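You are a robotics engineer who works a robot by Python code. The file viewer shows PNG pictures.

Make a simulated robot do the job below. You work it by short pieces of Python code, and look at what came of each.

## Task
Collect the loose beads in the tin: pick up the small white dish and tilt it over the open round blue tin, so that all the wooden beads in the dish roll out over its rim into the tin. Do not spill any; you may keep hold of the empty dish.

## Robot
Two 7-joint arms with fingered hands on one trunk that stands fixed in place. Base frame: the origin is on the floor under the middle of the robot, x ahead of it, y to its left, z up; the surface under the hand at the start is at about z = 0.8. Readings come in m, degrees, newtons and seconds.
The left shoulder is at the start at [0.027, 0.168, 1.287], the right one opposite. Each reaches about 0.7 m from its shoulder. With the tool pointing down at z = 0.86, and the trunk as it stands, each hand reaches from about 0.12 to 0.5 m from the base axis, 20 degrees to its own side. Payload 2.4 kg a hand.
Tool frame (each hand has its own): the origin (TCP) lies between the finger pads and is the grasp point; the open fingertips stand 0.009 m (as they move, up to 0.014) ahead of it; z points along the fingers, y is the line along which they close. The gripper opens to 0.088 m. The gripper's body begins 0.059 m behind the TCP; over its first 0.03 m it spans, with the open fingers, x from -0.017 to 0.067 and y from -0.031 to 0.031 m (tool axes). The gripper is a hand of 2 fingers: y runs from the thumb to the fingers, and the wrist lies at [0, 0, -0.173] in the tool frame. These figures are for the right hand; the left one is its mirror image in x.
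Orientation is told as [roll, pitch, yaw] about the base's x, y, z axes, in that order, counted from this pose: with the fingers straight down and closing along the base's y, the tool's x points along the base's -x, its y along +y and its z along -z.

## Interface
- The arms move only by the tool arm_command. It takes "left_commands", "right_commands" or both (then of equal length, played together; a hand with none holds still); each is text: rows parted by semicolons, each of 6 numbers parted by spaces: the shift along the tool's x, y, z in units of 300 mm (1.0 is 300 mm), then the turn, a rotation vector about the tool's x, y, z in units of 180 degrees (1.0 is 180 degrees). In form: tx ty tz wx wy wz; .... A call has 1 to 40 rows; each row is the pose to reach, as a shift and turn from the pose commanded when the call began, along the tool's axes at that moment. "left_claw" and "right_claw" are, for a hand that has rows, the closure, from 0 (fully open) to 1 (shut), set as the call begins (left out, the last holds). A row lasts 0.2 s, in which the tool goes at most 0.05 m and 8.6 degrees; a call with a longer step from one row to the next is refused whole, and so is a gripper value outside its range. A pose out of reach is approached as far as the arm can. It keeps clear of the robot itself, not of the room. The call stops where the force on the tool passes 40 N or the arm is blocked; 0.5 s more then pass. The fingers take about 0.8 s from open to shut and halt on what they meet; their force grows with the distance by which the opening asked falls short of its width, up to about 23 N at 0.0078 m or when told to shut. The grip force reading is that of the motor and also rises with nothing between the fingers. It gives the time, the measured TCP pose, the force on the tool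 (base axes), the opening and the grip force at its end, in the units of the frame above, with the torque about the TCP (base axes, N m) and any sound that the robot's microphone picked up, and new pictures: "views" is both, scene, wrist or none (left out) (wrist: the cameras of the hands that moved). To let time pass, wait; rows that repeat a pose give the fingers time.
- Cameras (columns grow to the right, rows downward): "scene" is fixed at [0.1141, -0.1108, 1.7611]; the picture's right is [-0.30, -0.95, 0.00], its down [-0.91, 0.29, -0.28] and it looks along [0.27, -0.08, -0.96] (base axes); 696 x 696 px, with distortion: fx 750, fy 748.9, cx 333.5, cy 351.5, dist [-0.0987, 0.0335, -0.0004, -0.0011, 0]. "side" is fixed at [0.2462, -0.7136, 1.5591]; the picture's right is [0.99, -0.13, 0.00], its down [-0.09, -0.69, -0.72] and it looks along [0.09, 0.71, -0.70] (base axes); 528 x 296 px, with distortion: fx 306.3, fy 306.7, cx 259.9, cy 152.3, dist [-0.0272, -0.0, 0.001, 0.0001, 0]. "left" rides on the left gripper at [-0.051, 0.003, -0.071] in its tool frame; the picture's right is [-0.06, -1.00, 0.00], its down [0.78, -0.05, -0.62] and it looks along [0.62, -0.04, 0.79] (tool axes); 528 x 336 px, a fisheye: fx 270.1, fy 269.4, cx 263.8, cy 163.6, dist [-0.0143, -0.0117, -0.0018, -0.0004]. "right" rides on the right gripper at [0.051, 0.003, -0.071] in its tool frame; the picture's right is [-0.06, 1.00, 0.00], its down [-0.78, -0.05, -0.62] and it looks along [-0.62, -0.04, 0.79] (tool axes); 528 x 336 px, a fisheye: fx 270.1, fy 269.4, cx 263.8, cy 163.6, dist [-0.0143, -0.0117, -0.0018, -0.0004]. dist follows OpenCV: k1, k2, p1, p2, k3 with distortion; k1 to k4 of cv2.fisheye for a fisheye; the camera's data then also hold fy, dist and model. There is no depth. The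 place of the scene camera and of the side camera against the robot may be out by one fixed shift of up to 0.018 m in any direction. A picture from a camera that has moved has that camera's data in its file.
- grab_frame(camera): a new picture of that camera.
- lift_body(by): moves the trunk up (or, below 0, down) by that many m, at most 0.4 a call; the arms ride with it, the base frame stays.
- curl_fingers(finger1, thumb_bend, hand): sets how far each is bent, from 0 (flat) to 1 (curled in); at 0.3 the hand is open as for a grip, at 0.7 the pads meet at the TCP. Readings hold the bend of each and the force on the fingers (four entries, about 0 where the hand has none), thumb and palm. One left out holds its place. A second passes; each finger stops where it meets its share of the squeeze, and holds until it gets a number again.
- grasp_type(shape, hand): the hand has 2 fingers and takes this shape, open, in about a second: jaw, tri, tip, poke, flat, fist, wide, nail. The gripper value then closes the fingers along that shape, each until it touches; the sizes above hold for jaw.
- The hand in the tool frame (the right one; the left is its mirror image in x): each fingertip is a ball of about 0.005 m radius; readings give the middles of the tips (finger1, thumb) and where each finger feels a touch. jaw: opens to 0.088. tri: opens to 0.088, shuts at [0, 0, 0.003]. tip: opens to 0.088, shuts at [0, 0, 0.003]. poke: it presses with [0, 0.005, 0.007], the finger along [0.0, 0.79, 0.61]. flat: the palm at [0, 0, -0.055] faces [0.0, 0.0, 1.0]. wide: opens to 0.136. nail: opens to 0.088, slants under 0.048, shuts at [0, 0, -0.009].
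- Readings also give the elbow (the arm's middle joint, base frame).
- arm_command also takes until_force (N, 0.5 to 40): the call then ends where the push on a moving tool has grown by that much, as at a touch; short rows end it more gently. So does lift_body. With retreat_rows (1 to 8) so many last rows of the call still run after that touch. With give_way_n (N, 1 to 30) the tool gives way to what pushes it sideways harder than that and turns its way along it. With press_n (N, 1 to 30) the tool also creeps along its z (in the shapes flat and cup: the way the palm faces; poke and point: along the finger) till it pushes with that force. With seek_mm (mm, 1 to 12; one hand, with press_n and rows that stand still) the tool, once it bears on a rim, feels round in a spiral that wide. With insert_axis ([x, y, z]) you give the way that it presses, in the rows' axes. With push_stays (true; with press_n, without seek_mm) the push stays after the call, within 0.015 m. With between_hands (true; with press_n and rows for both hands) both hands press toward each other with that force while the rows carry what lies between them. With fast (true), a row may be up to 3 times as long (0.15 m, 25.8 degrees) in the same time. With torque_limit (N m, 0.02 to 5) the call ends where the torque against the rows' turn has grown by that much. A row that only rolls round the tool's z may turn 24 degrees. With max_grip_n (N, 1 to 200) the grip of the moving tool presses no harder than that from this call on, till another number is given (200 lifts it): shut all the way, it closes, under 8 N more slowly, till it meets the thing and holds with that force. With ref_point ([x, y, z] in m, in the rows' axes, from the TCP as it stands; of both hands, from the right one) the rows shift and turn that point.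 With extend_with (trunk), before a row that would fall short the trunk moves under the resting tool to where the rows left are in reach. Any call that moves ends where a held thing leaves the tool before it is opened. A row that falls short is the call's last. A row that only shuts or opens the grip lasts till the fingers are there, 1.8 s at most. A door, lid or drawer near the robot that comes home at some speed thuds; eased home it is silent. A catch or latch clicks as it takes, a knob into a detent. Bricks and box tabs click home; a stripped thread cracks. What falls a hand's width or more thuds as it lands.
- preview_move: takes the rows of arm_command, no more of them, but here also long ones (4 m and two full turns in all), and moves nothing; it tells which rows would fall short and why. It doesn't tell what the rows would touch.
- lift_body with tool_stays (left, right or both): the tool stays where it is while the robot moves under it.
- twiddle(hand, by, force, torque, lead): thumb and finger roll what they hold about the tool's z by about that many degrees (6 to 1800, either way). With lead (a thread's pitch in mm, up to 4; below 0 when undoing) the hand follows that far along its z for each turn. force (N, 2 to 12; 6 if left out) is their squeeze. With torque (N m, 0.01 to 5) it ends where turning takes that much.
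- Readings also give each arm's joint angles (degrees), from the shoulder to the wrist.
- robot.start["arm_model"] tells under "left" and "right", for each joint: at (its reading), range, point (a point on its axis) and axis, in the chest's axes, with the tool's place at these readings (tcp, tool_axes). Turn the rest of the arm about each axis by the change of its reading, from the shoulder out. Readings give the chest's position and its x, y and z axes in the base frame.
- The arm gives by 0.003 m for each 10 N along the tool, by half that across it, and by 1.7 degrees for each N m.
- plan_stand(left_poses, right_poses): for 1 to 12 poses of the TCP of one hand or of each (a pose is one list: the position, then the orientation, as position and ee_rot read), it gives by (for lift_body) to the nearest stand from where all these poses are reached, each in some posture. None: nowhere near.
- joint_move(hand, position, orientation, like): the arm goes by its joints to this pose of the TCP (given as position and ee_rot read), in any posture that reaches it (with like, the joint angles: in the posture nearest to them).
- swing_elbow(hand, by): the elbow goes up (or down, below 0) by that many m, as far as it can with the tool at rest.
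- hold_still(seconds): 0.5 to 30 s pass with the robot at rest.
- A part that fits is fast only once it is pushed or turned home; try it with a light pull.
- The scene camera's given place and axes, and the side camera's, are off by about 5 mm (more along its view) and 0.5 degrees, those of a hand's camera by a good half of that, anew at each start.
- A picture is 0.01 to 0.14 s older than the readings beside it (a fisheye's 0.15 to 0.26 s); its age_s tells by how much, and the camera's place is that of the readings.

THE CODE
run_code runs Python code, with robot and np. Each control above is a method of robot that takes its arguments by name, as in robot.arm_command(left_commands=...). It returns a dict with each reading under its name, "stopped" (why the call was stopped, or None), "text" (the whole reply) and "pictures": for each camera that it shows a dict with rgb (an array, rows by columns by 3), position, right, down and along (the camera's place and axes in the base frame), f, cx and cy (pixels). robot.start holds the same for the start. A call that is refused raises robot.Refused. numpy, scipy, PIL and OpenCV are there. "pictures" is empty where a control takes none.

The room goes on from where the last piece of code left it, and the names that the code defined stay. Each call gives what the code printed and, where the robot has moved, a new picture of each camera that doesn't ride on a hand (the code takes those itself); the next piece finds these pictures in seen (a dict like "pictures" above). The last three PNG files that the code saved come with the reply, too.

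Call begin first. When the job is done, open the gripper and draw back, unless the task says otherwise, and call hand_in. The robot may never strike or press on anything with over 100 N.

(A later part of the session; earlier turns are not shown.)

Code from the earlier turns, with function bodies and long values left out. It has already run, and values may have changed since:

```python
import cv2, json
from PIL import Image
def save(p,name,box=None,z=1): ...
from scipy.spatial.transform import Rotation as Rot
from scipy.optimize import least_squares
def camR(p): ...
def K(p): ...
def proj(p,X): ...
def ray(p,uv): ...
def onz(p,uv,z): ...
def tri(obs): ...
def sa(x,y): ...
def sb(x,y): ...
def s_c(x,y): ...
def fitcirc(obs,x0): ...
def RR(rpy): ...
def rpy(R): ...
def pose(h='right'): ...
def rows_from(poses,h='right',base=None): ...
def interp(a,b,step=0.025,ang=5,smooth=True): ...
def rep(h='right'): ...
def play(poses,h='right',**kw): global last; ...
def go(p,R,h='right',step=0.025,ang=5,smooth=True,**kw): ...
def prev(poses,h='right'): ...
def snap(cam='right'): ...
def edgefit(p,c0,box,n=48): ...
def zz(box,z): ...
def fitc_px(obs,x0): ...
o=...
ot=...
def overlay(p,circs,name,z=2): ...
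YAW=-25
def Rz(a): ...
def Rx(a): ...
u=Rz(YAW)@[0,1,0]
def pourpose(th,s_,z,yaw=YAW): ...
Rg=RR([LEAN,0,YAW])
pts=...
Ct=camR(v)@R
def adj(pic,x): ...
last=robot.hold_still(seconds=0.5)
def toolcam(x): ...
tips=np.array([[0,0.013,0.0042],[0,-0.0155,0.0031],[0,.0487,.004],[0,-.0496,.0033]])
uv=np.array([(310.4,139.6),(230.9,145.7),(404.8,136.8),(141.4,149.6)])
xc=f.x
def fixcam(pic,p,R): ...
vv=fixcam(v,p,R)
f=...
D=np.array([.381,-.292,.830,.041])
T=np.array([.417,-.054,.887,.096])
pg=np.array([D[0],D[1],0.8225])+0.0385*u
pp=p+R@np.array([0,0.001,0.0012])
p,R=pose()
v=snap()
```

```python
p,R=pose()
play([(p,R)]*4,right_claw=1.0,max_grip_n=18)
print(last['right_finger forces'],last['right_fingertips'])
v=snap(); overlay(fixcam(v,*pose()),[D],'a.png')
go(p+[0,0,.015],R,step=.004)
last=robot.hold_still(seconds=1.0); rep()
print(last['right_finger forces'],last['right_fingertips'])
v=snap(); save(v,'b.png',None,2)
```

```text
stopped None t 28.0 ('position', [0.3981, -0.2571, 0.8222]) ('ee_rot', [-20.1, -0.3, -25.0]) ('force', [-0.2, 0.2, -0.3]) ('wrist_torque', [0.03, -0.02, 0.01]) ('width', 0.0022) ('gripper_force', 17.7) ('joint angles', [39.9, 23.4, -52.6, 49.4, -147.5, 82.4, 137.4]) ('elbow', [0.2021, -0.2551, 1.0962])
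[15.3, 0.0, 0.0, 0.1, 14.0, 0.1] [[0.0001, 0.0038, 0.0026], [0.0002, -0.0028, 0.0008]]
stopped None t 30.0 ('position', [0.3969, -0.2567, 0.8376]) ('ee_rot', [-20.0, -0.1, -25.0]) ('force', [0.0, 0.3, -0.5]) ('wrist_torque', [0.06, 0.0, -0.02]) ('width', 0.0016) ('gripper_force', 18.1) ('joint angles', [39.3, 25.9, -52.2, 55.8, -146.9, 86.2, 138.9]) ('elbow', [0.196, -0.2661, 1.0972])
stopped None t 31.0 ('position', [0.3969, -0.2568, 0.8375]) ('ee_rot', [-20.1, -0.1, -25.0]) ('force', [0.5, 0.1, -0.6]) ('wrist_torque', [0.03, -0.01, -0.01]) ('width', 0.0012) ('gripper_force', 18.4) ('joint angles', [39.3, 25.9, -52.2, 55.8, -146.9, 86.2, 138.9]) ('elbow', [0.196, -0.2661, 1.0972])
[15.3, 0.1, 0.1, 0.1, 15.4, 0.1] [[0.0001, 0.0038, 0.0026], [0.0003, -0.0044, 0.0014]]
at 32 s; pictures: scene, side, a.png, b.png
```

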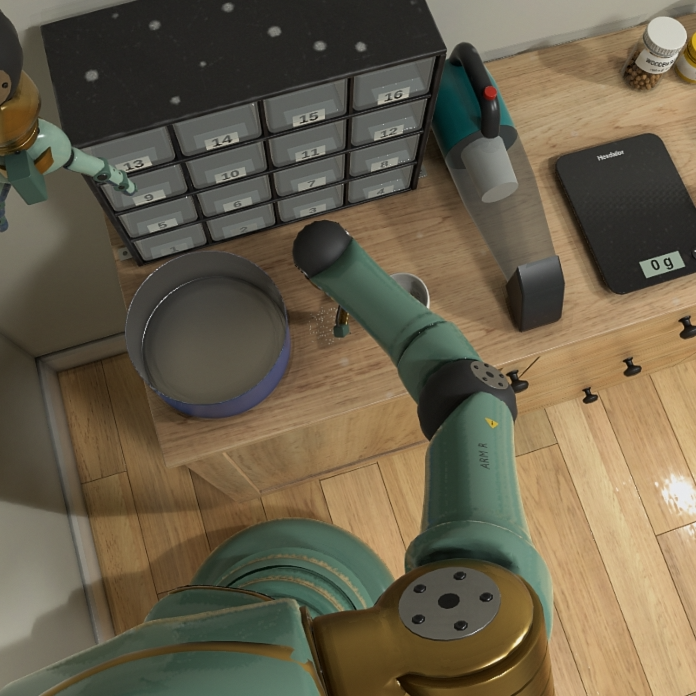

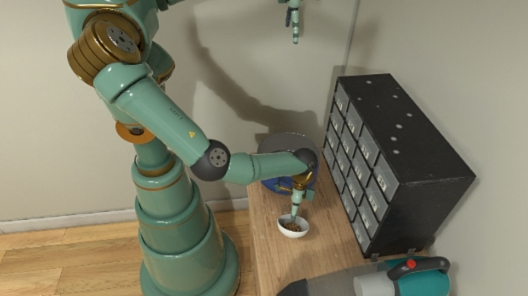

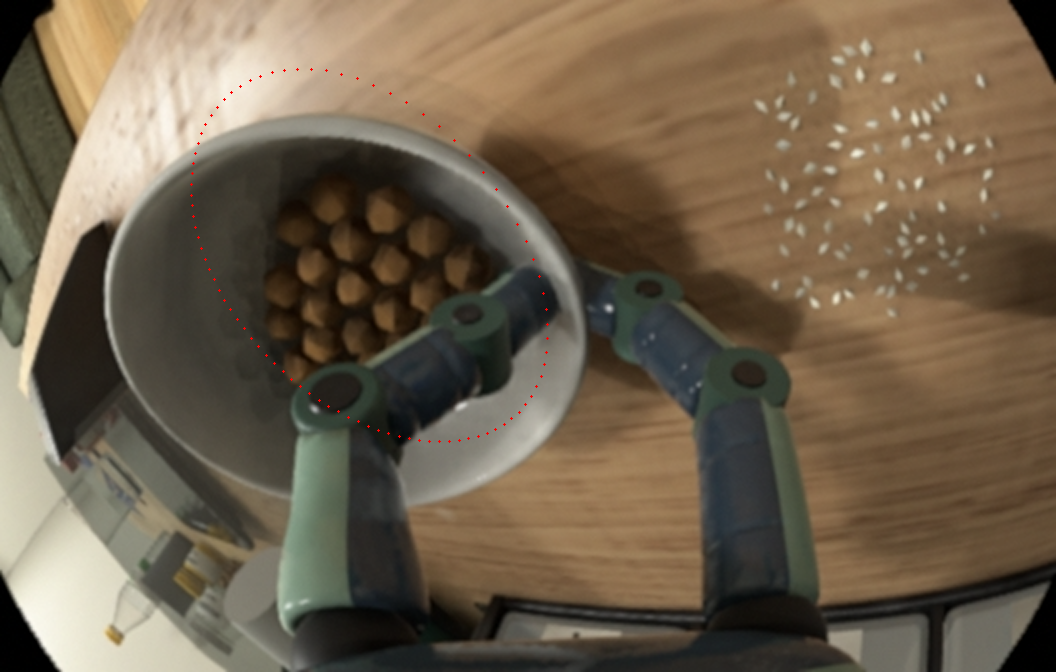

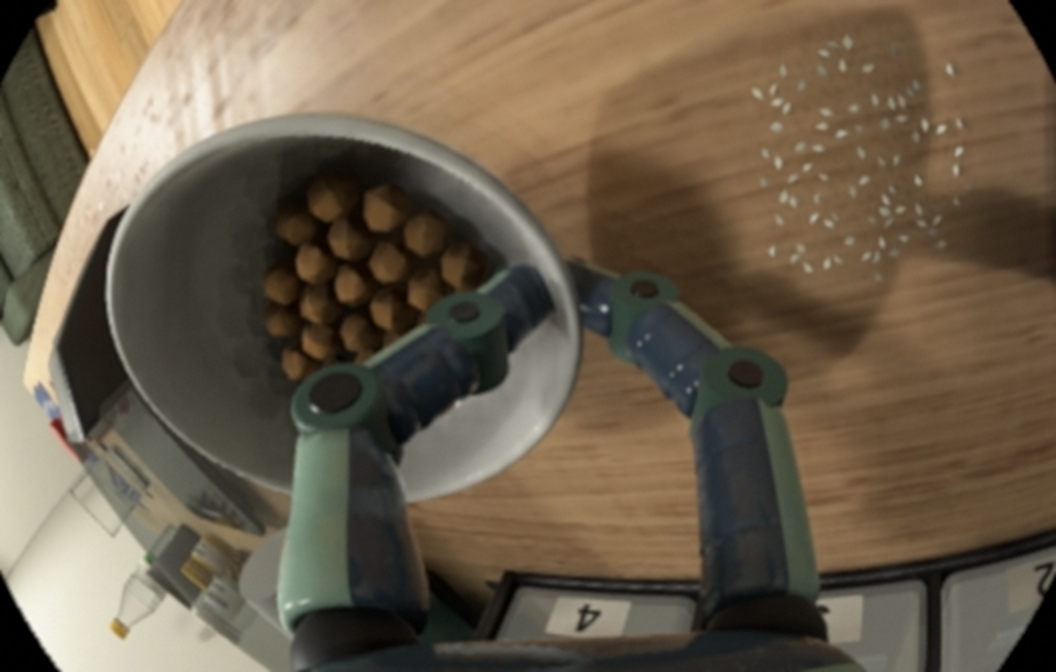

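```python
def ring(x,n=1500,r=.0412):
    Rm=Rot.from_rotvec([x[3],x[4],0]).as_matrix(); th=np.linspace(0,2*np.pi,n)
    return x[:3]+np.c_[r*np.cos(th),r*np.sin(th),0*th]@Rm.T,Rm[:,2]
def fitring(cam,uvs,x0):
    def res(x):
        q=proj(cam,ring(x)[0]); t=np.gradient(q,axis=0); t/=np.linalg.norm(t,axis=1)[:,None]; out=[]
        for w in uvs:
            i=np.argmin(np.linalg.norm(q-w,axis=1)); d=w-q[i]; out.append(t[i,0]*d[1]-t[i,1]*d[0])
        return np.array(out)
    f=least_squares(res,x0,diff_step=1e-4,x_scale=[.01,.01,.01,.2,.2]); return f.x,f.fun.round(1)
p,R=pose(); vv=fixcam(v,p,R)
pts2=[s_c(*q) for q in [(111,290),(135,205),(210,143),(320,122),(430,152),(520,220),(574,320),(550,415),(480,474),(420,496),(270,483),(170,422),(125,355)]]
x,e=fitring(vv,pts2,np.array([.384,-.287,.86,-.35,.15])); n=ring(x)[1]; print(x,e,n,np.degrees(np.arccos(n[2])))
c_t=R.T@(x[:3]-p); n_t=R.T@n; print(c_t,n_t)
for tip in last['right_fingertips']:
    d=np.array(tip)-c_t; h=d@n_t; print('tip depth',h,'radius',np.linalg.norm(d-h*n_t))
last=robot.hold_still(seconds=4); rep(); print(last['right_finger forces'],last['right_fingertips'])
v2=snap()
def ovring(cam,pts3,name,z=2):
    im=cv2.resize(cam['rgb'],None,fx=z,fy=z,interpolation=cv2.INTER_CUBIC).copy()
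    for w in proj(cam,pts3): cv2.circle(im,tuple(int(round((a+.5)*z-.5)) for a in w),1,(255,0,0),-1)
    Image.fromarray(im).save(name)
ring_t=(ring(x,90)[0]-p)@R
ovring(fixcam(v2,p,R),ring(x,90)[0],'a.png')
save(robot.grab_frame(camera='side')['pictures']['side'],'b.png',(250,180,340,260),10)
print(last['text'])
```

```text
[ 0.38716032 -0.28732384  0.8602712  -0.39739776  0.2161672 ] [-0.2  0.  -0.2  0.8 -0.2 -1.1  1.2 -0.3 -0.7  0.4  0.1  0.4 -0.2] [0.20886906 0.383981   0.89940664] 25.91981767451305
[-0.00411252 -0.03766765 -0.01045603] [-0.02859199  0.10063195 -0.9945128 ]
tip depth -0.00893186327102828 radius 0.04275503907833465
tip depth -0.00856934827416199 radius 0.034544736865963904
stopped None t 35.5 ('position', [0.3969, -0.2568, 0.8375]) ('ee_rot', [-20.1, -0.1, -25.0]) ('force', [-1.4, 0.2, -0.2]) ('wrist_torque', [0.04, 0.01, -0.03]) ('width', 0.0001) ('gripper_force', 17.8) ('joint angles', [39.3, 25.9, -52.2, 55.8, -146.9, 86.2, 138.9]) ('elbow', [0.196, -0.2661, 1.0972])
[15.6, 0.1, 0.0, 0.1, 15.5, 0.1] [[-0.0002, 0.0028, 0.0033], [-0.0007, -0.0044, 0.0019]]
time: 35.5
left_position: [0.4129, 0.0004, 1.2411]
left_ee_rot: [0.0, 0.1, -0.1]
left_force: [-0.4, -0.1, 0.5]
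left_mean force: [-0.05, -0.15, 0.03]
left_wrist_torque: [0.04, 0.0, -0.01]
left_width: 0.088
left_gripper_force: 0.0
left_shape: jaw
left_bend: [0.3, 0.3]
left_finger forces: [0.1, 0.0, 0.0, 0.0, 0.0, 0.0]
left_fingertips: [[-0.001, 0.0487, 0.0031], [0.0002, -0.0496, 0.0033]]
left_joint angles: [98.8, 13.9, -72.8, 79.3, -86.3, 109.9, -22.9]
left_elbow: [0.2897, 0.2044, 1.3306]
right_position: [0.3969, -0.2568, 0.8375]
right_ee_rot: [-20.1, -0.1, -25.0]
right_force: [-1.4, 0.2, -0.2]
right_mean force: [-0.01, -0.08, -0.98]
right_wrist_torque: [0.04, 0.01, -0.03]
right_width: 0.0001
right_gripper_force: 17.8
right_shape: jaw
right_bend: [0.72, 0.69]
right_finger forces: [15.6, 0.1, 0.0, 0.1, 15.5, 0.1]
right_fingertips: [[-0.0002, 0.0028, 0.0033], [-0.0007, -0.0044, 0.0019]]
right_touch: [[0.0, 0.0019, 0.0071], [0.0001, -0.0031, 0.0032]]
right_joint angles: [39.3, 25.9, -52.2, 55.8, -146.9, 86.2, 138.9]
right_elbow: [0.196, -0.2661, 1.0972]
trunk travel left (down, up): [-0.516, 0.334]
chest position: [0.0121, -0.0003, 1.2885]
chest axes: [[0.9996, 0.0, -0.0297], [0.0, 1.0, 0.0007], [0.0297, -0.0007, 0.9996]]
at 36 s; pictures: scene, side, a.png, b.png
```

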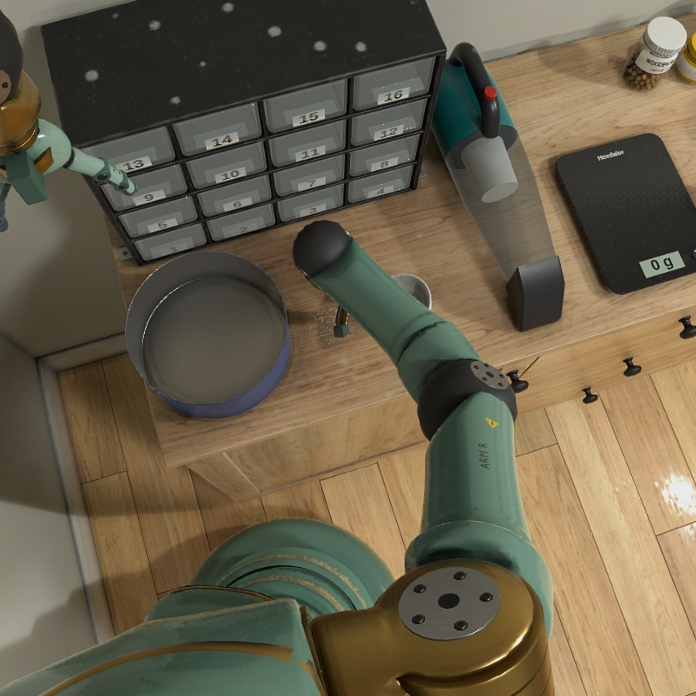

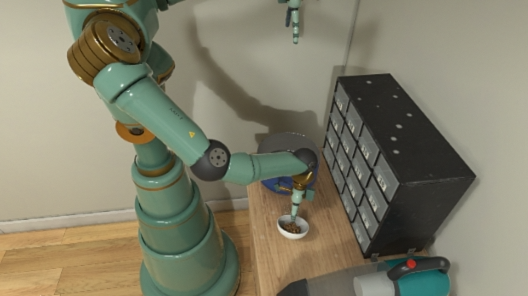

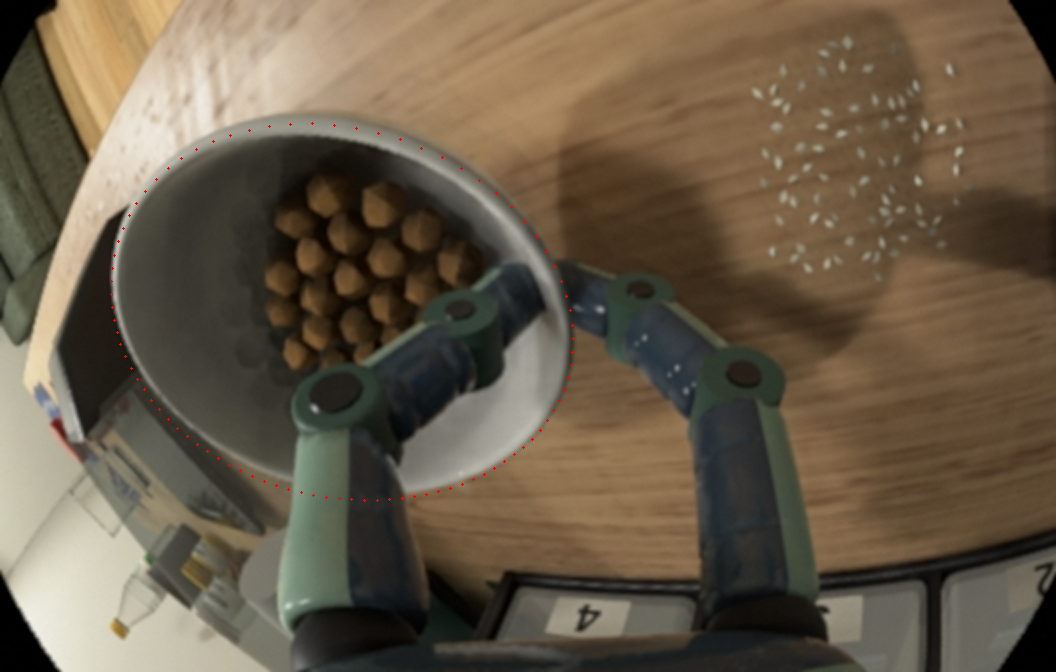

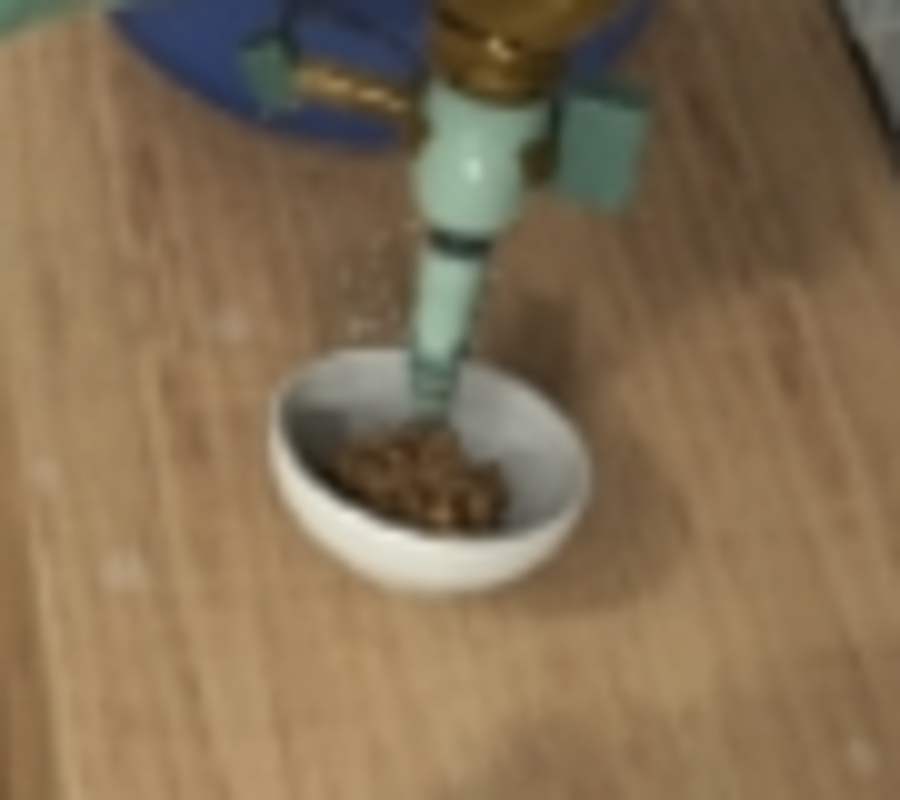

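```python
def autoring(pic,x_t,dbg=None):
    # refine rim pose in tool frame from the bright rim line
    cam=toolcam(xc); g=cv2.GaussianBlur(cv2.cvtColor(pic['rgb'],cv2.COLOR_RGB2GRAY).astype(np.float32),(0,0),.6)
    return cam,g
p,R=pose()
go(p+[0,0,.003],RR([2,0,YAW]),ang=2.5)
va=snap(); print(last['right_finger forces'],last['right_fingertips'])
last=robot.hold_still(seconds=6); rep(); print(last['right_finger forces'],last['right_fingertips'])
vb=snap()
p,R=pose()
ovring(fixcam(va,p,R),p+ring_t@R.T,'a.png'); ovring(fixcam(vb,p,R),p+ring_t@R.T,'b.png')
```

```text
stopped None t 39.0 ('position', [0.3981, -0.2564, 0.84]) ('ee_rot', [2.1, -0.1, -25.1]) ('force', [-0.2, 0.3, 1.2]) ('wrist_torque', [-0.05, 0.02, -0.02]) ('width', 0.0022) ('gripper_force', 18.5) ('joint angles', [30.8, 35.2, -41.5, 66.8, -132.2, 74.0, 130.8]) ('elbow', [0.1572, -0.3086, 1.0959])
[17.4, 0.1, 0.1, 0.0, 17.5, 0.0] [[0.0003, 0.0008, 0.0], [0.0002, -0.0066, 0.0029]]
stopped None t 45.5 ('position', [0.398, -0.2564, 0.8396]) ('ee_rot', [2.1, -0.1, -25.1]) ('force', [0.3, -0.7, 0.4]) ('wrist_torque', [-0.02, 0.02, -0.03]) ('width', 0.0017) ('gripper_force', 17.8) ('joint angles', [30.8, 35.2, -41.4, 66.8, -132.2, 73.9, 130.8]) ('elbow', [0.1572, -0.3086, 1.0959])
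[15.6, 0.0, 0.0, 0.0, 15.5, 0.0] [[-0.0001, 0.0019, 0.0017], [-0.0001, -0.0058, 0.0024]]
at 46 s; pictures: scene, side, a.png, b.png
```

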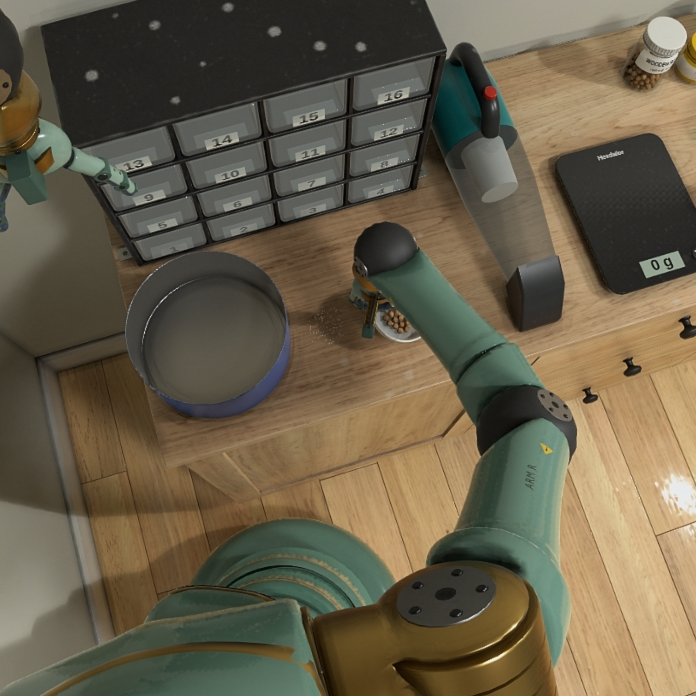

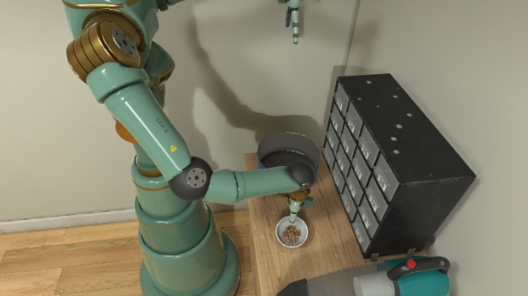

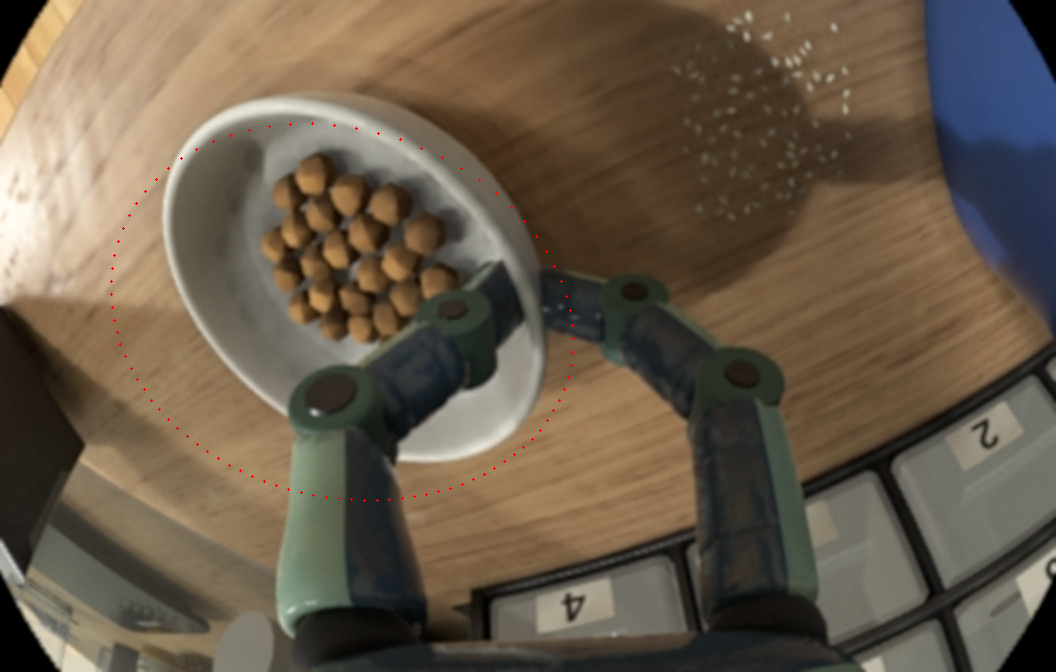

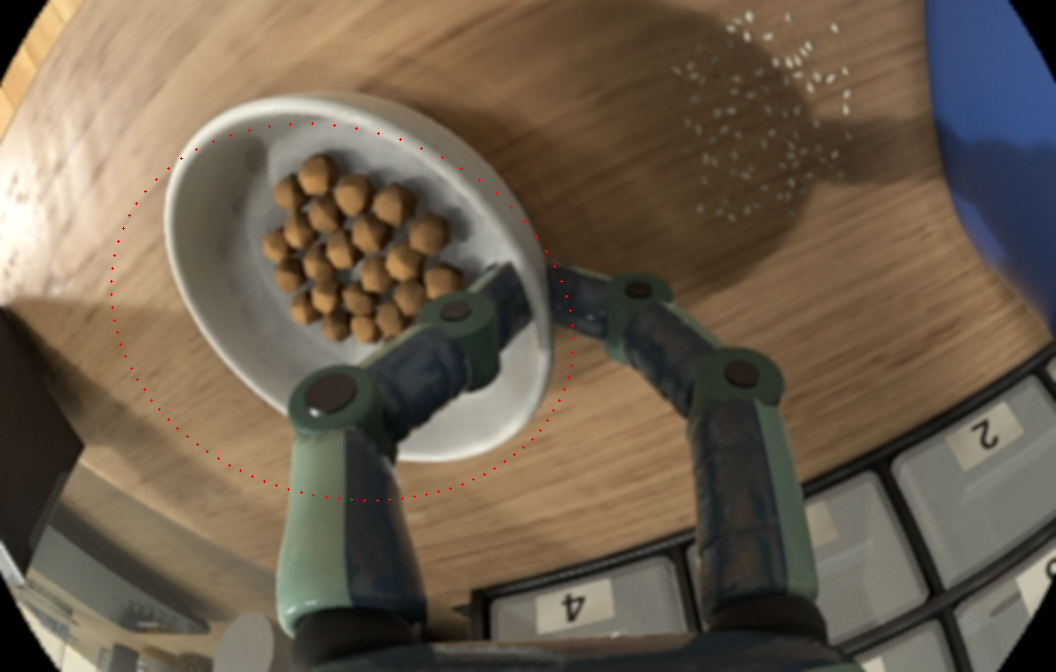

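```python
print([l for l in last['text'].split('\n') if 'right' in l])
vv=fixcam(vb,p,R)
pts2=[s_c(*q) for q in [(170,220),(185,155),(235,113),(300,102),(390,125),(470,185),(525,260),(545,350),(527,420),(470,454),(420,455),(270,397),(200,312)]]
x,e=fitring(vv,pts2,np.array([.384,-.287,.835,.3,-.15])); n=ring(x)[1]; print(x,e,n,np.degrees(np.arccos(n[2])))
c_t=R.T@(x[:3]-p); n_t=R.T@n; print(c_t,n_t)
for tip in last['right_fingertips']:
    d=np.array(tip)-c_t; h=d@n_t; print('tip depth',h,'radius',np.linalg.norm(d-h*n_t))
print('lowest foot', (x[:3]-.03*n)[2]-.024*np.hypot(n[0],n[1]))
save(robot.grab_frame(camera='side')['pictures']['side'],'b.png',(250,180,340,260),10)
```

```text
['right_position: [0.398, -0.2564, 0.8396]', 'right_ee_rot: [2.1, -0.1, -25.1]', 'right_force: [0.3, -0.7, 0.4]', 'right_mean force: [-0.18, -0.38, -0.06]', 'right_wrist_torque: [-0.02, 0.02, -0.03]', 'right_width: 0.0017', 'right_gripper_force: 17.8', 'right_shape: jaw', 'right_bend: [0.73, 0.68]', 'right_finger forces: [15.6, 0.0, 0.0, 0.0, 15.5, 0.0]', 'right_fingertips: [[-0.0001, 0.0019, 0.0017], [-0.0001, -0.0058, 0.0024]]', 'right_touch: [[-0.0004, -0.001, 0.0018], [0.0006, -0.0034, 0.0015]]', 'right_joint angles: [30.8, 35.2, -41.4, 66.8, -132.2, 73.9, 130.8]', 'right_elbow: [0.1572, -0.3086, 1.0959]']
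[ 0.38396893 -0.29449164  0.83530308  0.26934865 -0.1006377 ] [ 0.5  0.7 -0.7 -0.7  0.8  0.4  0.4 -1.7  1.1  0.7 -1.1  0.5 -0.9] [-0.09925669 -0.26565249  0.9589457 ] 16.47456846593405
[-0.00344485 -0.04057708  0.00281794] [-0.02447951 -0.24734358 -0.96861856]
tip depth -0.009505457654016305 radius 0.04154980965857623
tip depth -0.008278945092858165 radius 0.03394506265355873
lowest foot 0.7997285530823915
at 46 s; pictures: b.png
```

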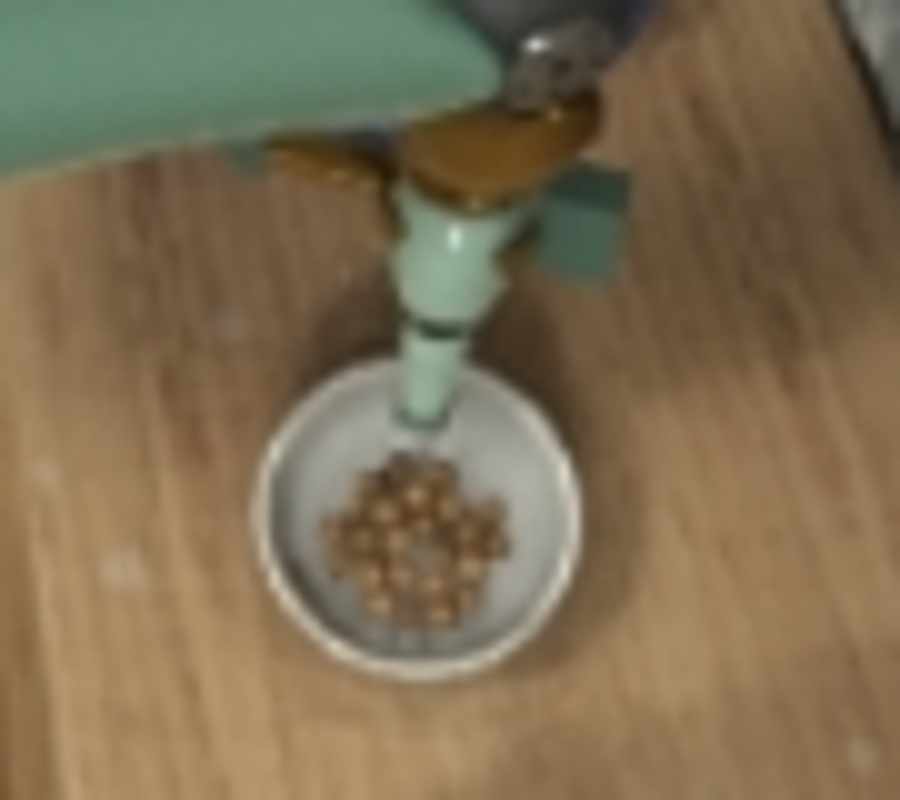

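```python
p,R=pose()
dn=np.array([n[0],n[1],0]);dn/=np.linalg.norm(dn); dd=dn*n[2]-np.array([0,0,1])*np.hypot(n[0],n[1])
F=x[:3]-.03*n+.024*dd
ax=np.cross(n,[0,0,1]); ang=np.arcsin(np.linalg.norm(ax)); ax/=np.linalg.norm(ax)
ps=[]
for t in (1-np.cos(np.pi*np.arange(1,13)/12))/2:
    M=Rot.from_rotvec(ax*ang*t).as_matrix(); ps.append((F+M@(p-F)+[0,0,.0005*t],M@R))
print(F,ps[-1][0],rpy(ps[-1][1]))
play(ps,right_claw=1.0,max_grip_n=9)
last=robot.hold_still(seconds=1); print([l for l in last['text'].split('\n') if 'right_mean' in l or 'right_finger' in l])
v=snap(); overlay(fixcam(v,*pose()),[D],'a.png')
```

```text
[ 0.37889146 -0.30808107  0.79972855] [ 0.40116577 -0.24792707  0.82283725] [-14.32475868  -1.40271253 -24.88311685]
stopped None t 48.7 ('position', [0.401, -0.2484, 0.8246]) ('ee_rot', [-14.2, -1.3, -24.7]) ('force', [-0.1, 0.1, 0.5]) ('wrist_torque', [-0.03, 0.0, 0.0]) ('width', 0.0014) ('gripper_force', 9.0) ('joint angles', [37.4, 26.1, -50.4, 55.8, -145.2, 80.2, 137.8]) ('elbow', [0.1874, -0.2661, 1.0949])
['right_mean force: [-0.39, -0.13, 0.71]', 'right_finger forces: [9.9, 0.0, 0.1, 0.0, 7.9, 0.1]', 'right_fingertips: [[-0.0004, 0.0025, 0.0022], [-0.0001, -0.0058, 0.0024]]']
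at 50 s; pictures: scene, side, a.png
```

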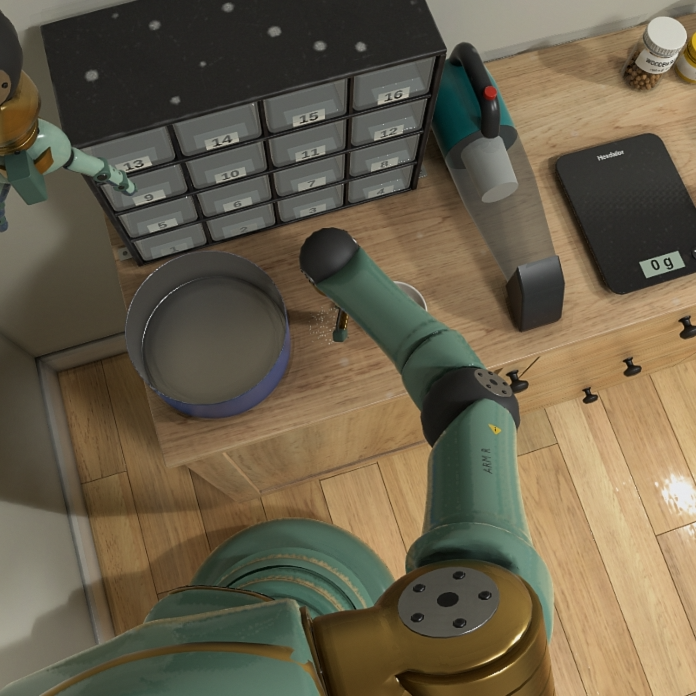

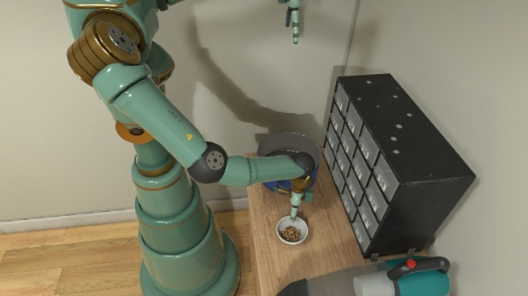

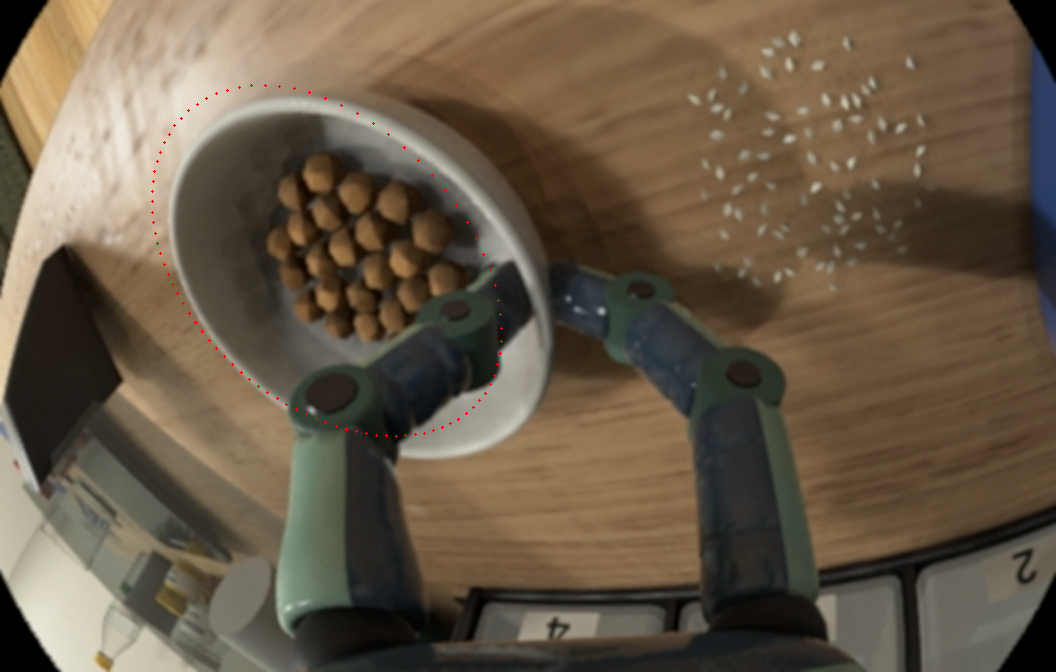

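```python
p,R=pose()
play([(p,R)]*4,right_claw=0.82)
v=snap(); vv=fixcam(v,*pose()); save(v,'a.png',None,2)
go(p-0.05*R[:,2],R,step=.012)
go([.385,-.285,.90],RR([0,0,0]),step=.02,right_claw=0.0)
v3=snap(); pv3=pose(); save(v3,'b.png',None,2); print(last['right_fingertips'])
```

```text
stopped None t 51.9 ('position', [0.401, -0.2484, 0.8243]) ('ee_rot', [-14.2, -1.3, -24.7]) ('force', [-0.2, 0.0, 0.5]) ('wrist_torque', [-0.05, 0.0, 0.04]) ('width', 0.017) ('gripper_force', 0.0) ('joint angles', [37.4, 26.1, -50.5, 55.8, -145.2, 80.2, 137.8]) ('elbow', [0.1887, -0.2696, 1.0913])
stopped None t 54.4 ('position', [0.4051, -0.2355, 0.8723]) ('ee_rot', [-14.2, -1.3, -24.7]) ('force', [0.2, 0.5, 0.2]) ('wrist_torque', [0.01, 0.02, 0.02]) ('width', 0.017) ('gripper_force', 0.1) ('joint angles', [38.5, 29.7, -49.4, 68.6, -143.6, 90.5, 141.8]) ('elbow', [0.1898, -0.2844, 1.0964])
stopped None t 56.5 ('position', [0.3848, -0.2852, 0.8987]) ('ee_rot', [0.0, -0.2, -0.1]) ('force', [-0.4, 0.2, -0.3]) ('wrist_torque', [0.01, -0.03, -0.03]) ('width', 0.0873) ('gripper_force', 0.1) ('joint angles', [31.9, 47.0, -43.3, 81.8, -125.6, 81.3, 111.5]) ('elbow', [0.145, -0.352, 1.1268])
[[-0.0003, 0.0498, 0.0038], [0.0002, -0.0491, 0.0036]]
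at 57 s; pictures: scene, side, a.png, b.png
```

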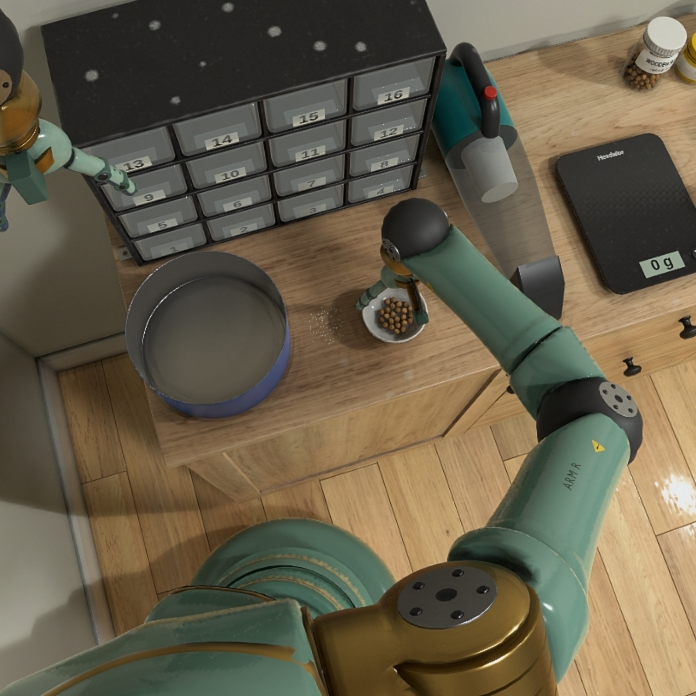

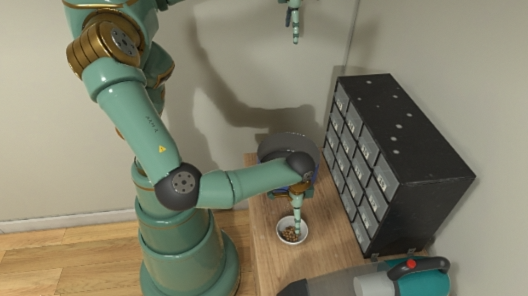

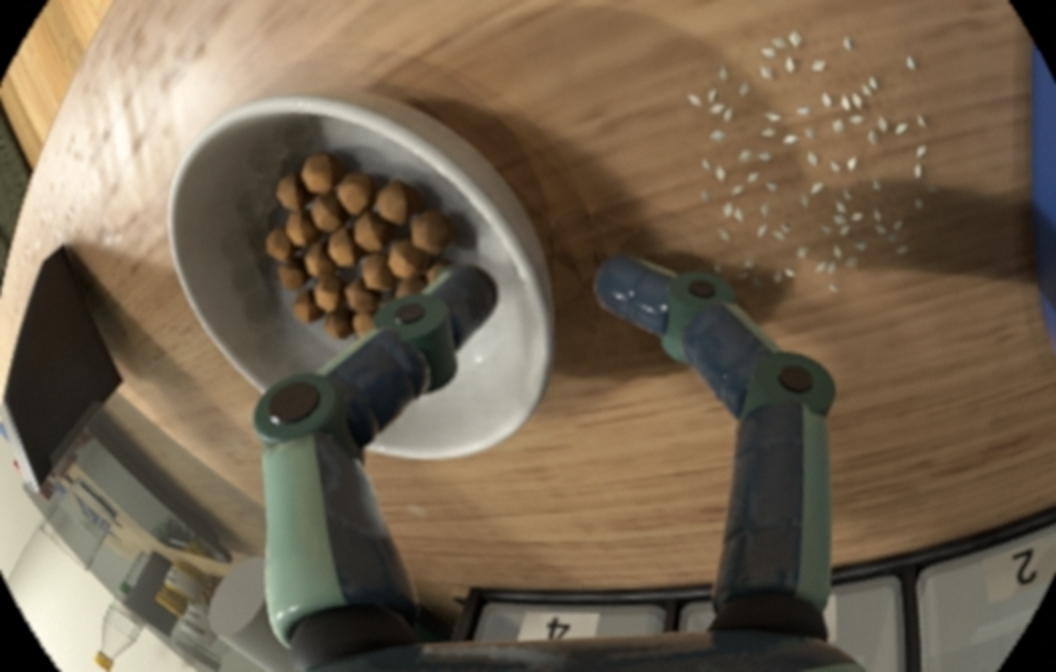

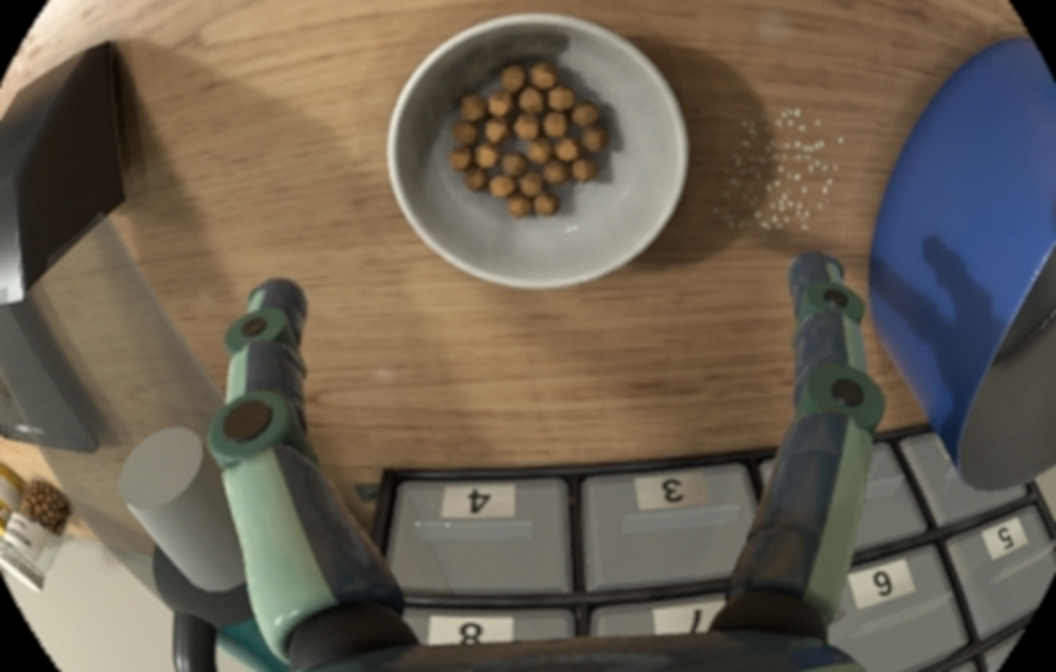

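```python
pts3=[s_c(*q) for q in [(393,152),(435,58),(535,19),(640,55),(683,150),(640,250),(540,284),(435,248)]]
Q=onz(fixcam(v3,*pv3),pts3,.830)
f=least_squares(lambda x:np.hypot(Q[:,0]-x[0],Q[:,1]-x[1])-x[2],[.38,-.287,.04]);print(f.x,(f.fun*1000).round(1))
D=np.array([f.x[0],f.x[1],.83,.0412])
last=robot.grasp_type(shape='wide',hand='right'); rep(); print(last['right_fingertips'])
LN=40; A0=80; A1=125
Rg=RR([0,-LN,A0]); pg=np.array([D[0],D[1],.818])-0.003*Rg[:,2]
def pp(th,s_,z,a=A1): return np.array([T[0],T[1],z])+s_*(Rz(a)@[1,0,0]),RR([0,-LN+th,a])
path=[(np.array([D[0],D[1],.90]),RR([0,0,A0])),(pg+[0,0,.06],Rg),(pg,Rg),(pg+[0,0,.12],Rg),pp(15,0,.945),pp(35,-.02,.90),pp(65,-.03,.89),pp(100,-.03,.895)]
for p,R in path: print(p.round(3),(p-0.173*R[:,2]).round(3))
full=[];a=pose()
for b in path: full+=interp(a,b,.08,15,False); a=b
print(len(full)); prev(full)
save(snap(),'a.png',None,2)
```

```text
[ 0.38781725 -0.28616495  0.04117437] [-0.1  0.1 -0.2  0.2 -0.3  0.6 -0.6  0.4]
stopped None t 57.9 ('position', [0.3849, -0.2852, 0.8987]) ('ee_rot', [-0.1, -0.1, -0.1]) ('force', [-0.9, 0.4, 0.6]) ('wrist_torque', [-0.03, -0.01, -0.03]) ('width', 0.1358) ('gripper_force', 0.1) ('joint angles', [32.0, 46.9, -43.3, 81.8, -125.7, 81.3, 111.5]) ('elbow', [0.145, -0.352, 1.1268])
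[[-0.0002, 0.0713, -0.0124], [0.0006, -0.0732, -0.0144]]
[ 0.388 -0.286  0.9  ] [ 0.388 -0.286  1.073]
[ 0.387 -0.288  0.88 ] [ 0.368 -0.398  1.013]
[ 0.387 -0.288  0.82 ] [ 0.368 -0.398  0.953]
[ 0.387 -0.288  0.94 ] [ 0.368 -0.398  1.073]
[ 0.417 -0.054  0.945] [ 0.459 -0.114  1.102]
[ 0.428 -0.07   0.9  ] [ 0.437 -0.083  1.072]
[ 0.434 -0.079  0.89 ] [ 0.392 -0.019  1.047]
[ 0.434 -0.079  0.895] [0.348 0.044 0.982]
23
right hand would fall short: row 10 (row 10: the arm is stretched; short by 0.007 m and 0.0 degrees; another posture of the arm reaches the last pose; with extend_with the robot looks for a place from which the rows are in reach)
right fingertips at the last pose, as now bent (base frame): [[0.37, -0.111, 0.902], [0.487, -0.028, 0.903]]
at 58 s; pictures: scene, side, a.png
```

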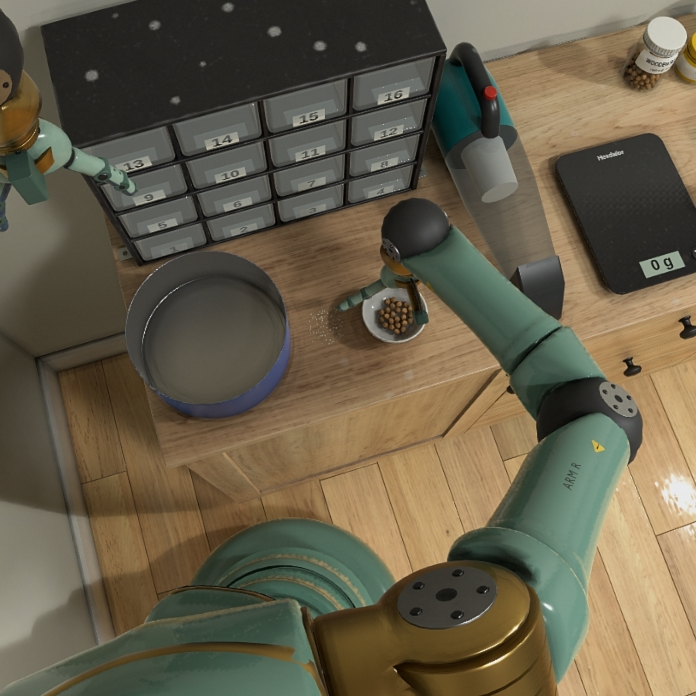

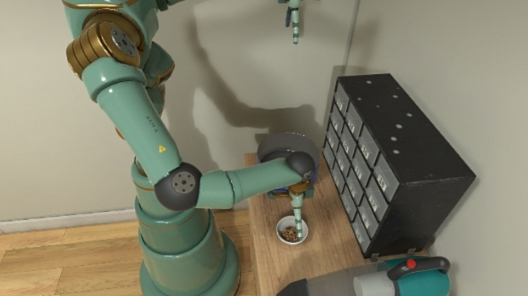

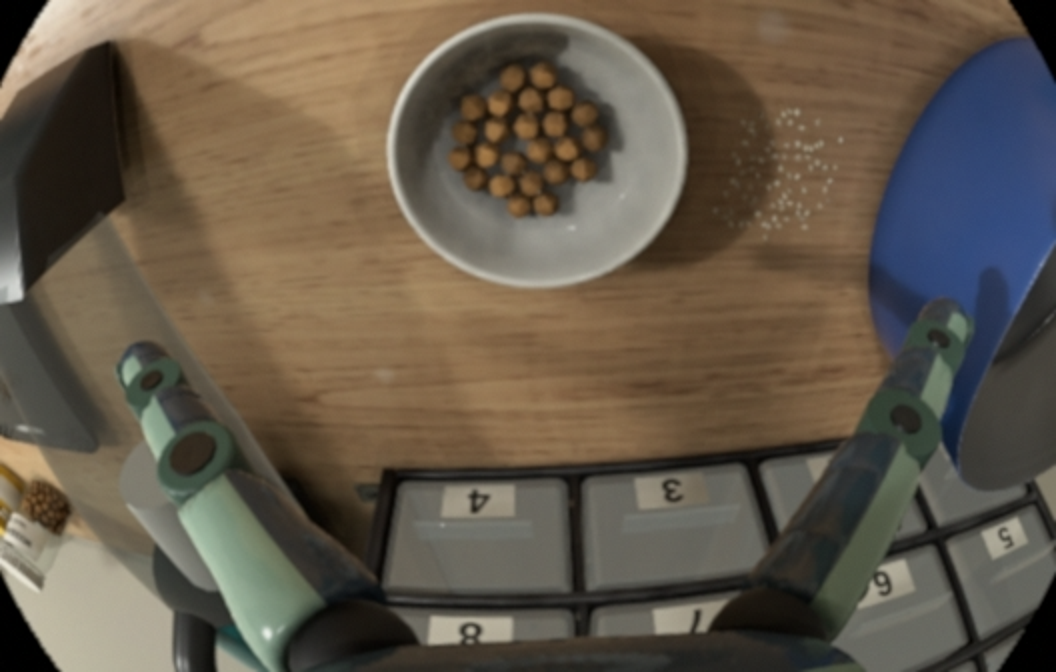

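```python
for A0 in (65,55):
    Rg=RR([0,-LN,A0]); pg=np.array([D[0],D[1],.818])-0.003*Rg[:,2]
    path=[(np.array([D[0],D[1],.90]),RR([0,0,A0])),(pg+[0,0,.06],Rg),(pg-[0,0,.005],Rg),(pg+[0,0,.12],Rg),pp(15,0,.945),pp(35,-.02,.90),pp(65,-.03,.89),pp(100,-.03,.895),pp(112,-.03,.9)]
    full=[];a=pose()
    for b in path: full+=interp(a,b,.06,10,False); a=b
    print(A0,len(full)); prev(full)
```

```text
65 35
every row is in reach
right fingertips at the last pose, as now bent (base frame): [[0.368, -0.11, 0.905], [0.487, -0.027, 0.905]]
55 34
every row is in reach
right fingertips at the last pose, as now bent (base frame): [[0.368, -0.11, 0.905], [0.487, -0.027, 0.905]]
at 58 s; pictures: scene, side
```

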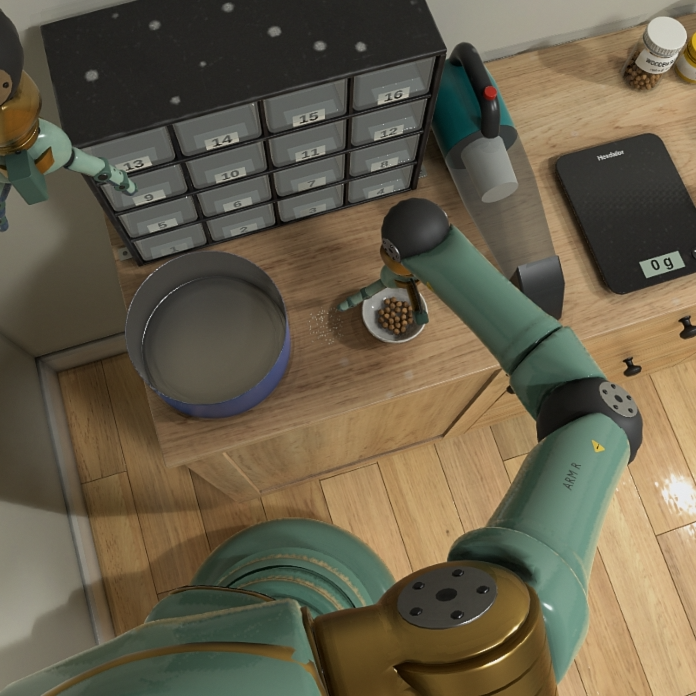

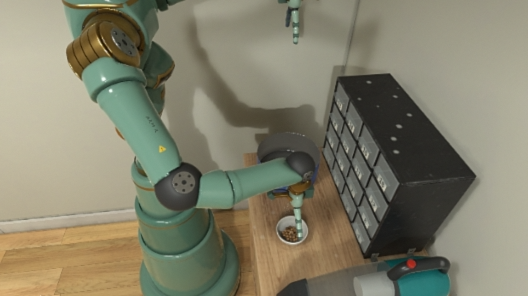

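```python
A0=60
Rg=RR([0,-LN,A0]); pg=np.array([D[0],D[1],.818])-0.003*Rg[:,2]
go(pg+[0,0,.06],Rg,step=.02,ang=6,right_claw=0.24,max_grip_n=6)
print(last['right_fingertips'])
go(pg+[0,0,.03],Rg,step=.01)
v=snap(); overlay(fixcam(v,*pose()),[D],'a.png')
save(robot.grab_frame(camera='side')['pictures']['side'],'b.png',(220,170,350,280),7)
```

```text
stopped None t 62.4 ('position', [0.3854, -0.289, 0.8819]) ('ee_rot', [0.4, -39.9, 59.5]) ('force', [-0.1, -0.7, -0.5]) ('wrist_torque', [0.03, -0.04, -0.01]) ('width', 0.1031) ('gripper_force', 0.0) ('joint angles', [17.1, 50.8, -30.6, 69.7, -81.6, 53.9, 11.5]) ('elbow', [0.0971, -0.3683, 1.1186])
[[0.0001, 0.0562, -0.0011], [0.0001, -0.0574, -0.0008]]
stopped None t 63.7 ('position', [0.3875, -0.2882, 0.8507]) ('ee_rot', [-0.1, -39.8, 60.3]) ('force', [-1.2, 0.2, -0.3]) ('wrist_torque', [0.01, 0.03, -0.02]) ('width', 0.1031) ('gripper_force', 0.0) ('joint angles', [19.5, 45.2, -31.3, 59.5, -81.2, 54.1, 3.3]) ('elbow', [0.1109, -0.3517, 1.1035])
at 64 s; pictures: scene, side, a.png, b.png
```

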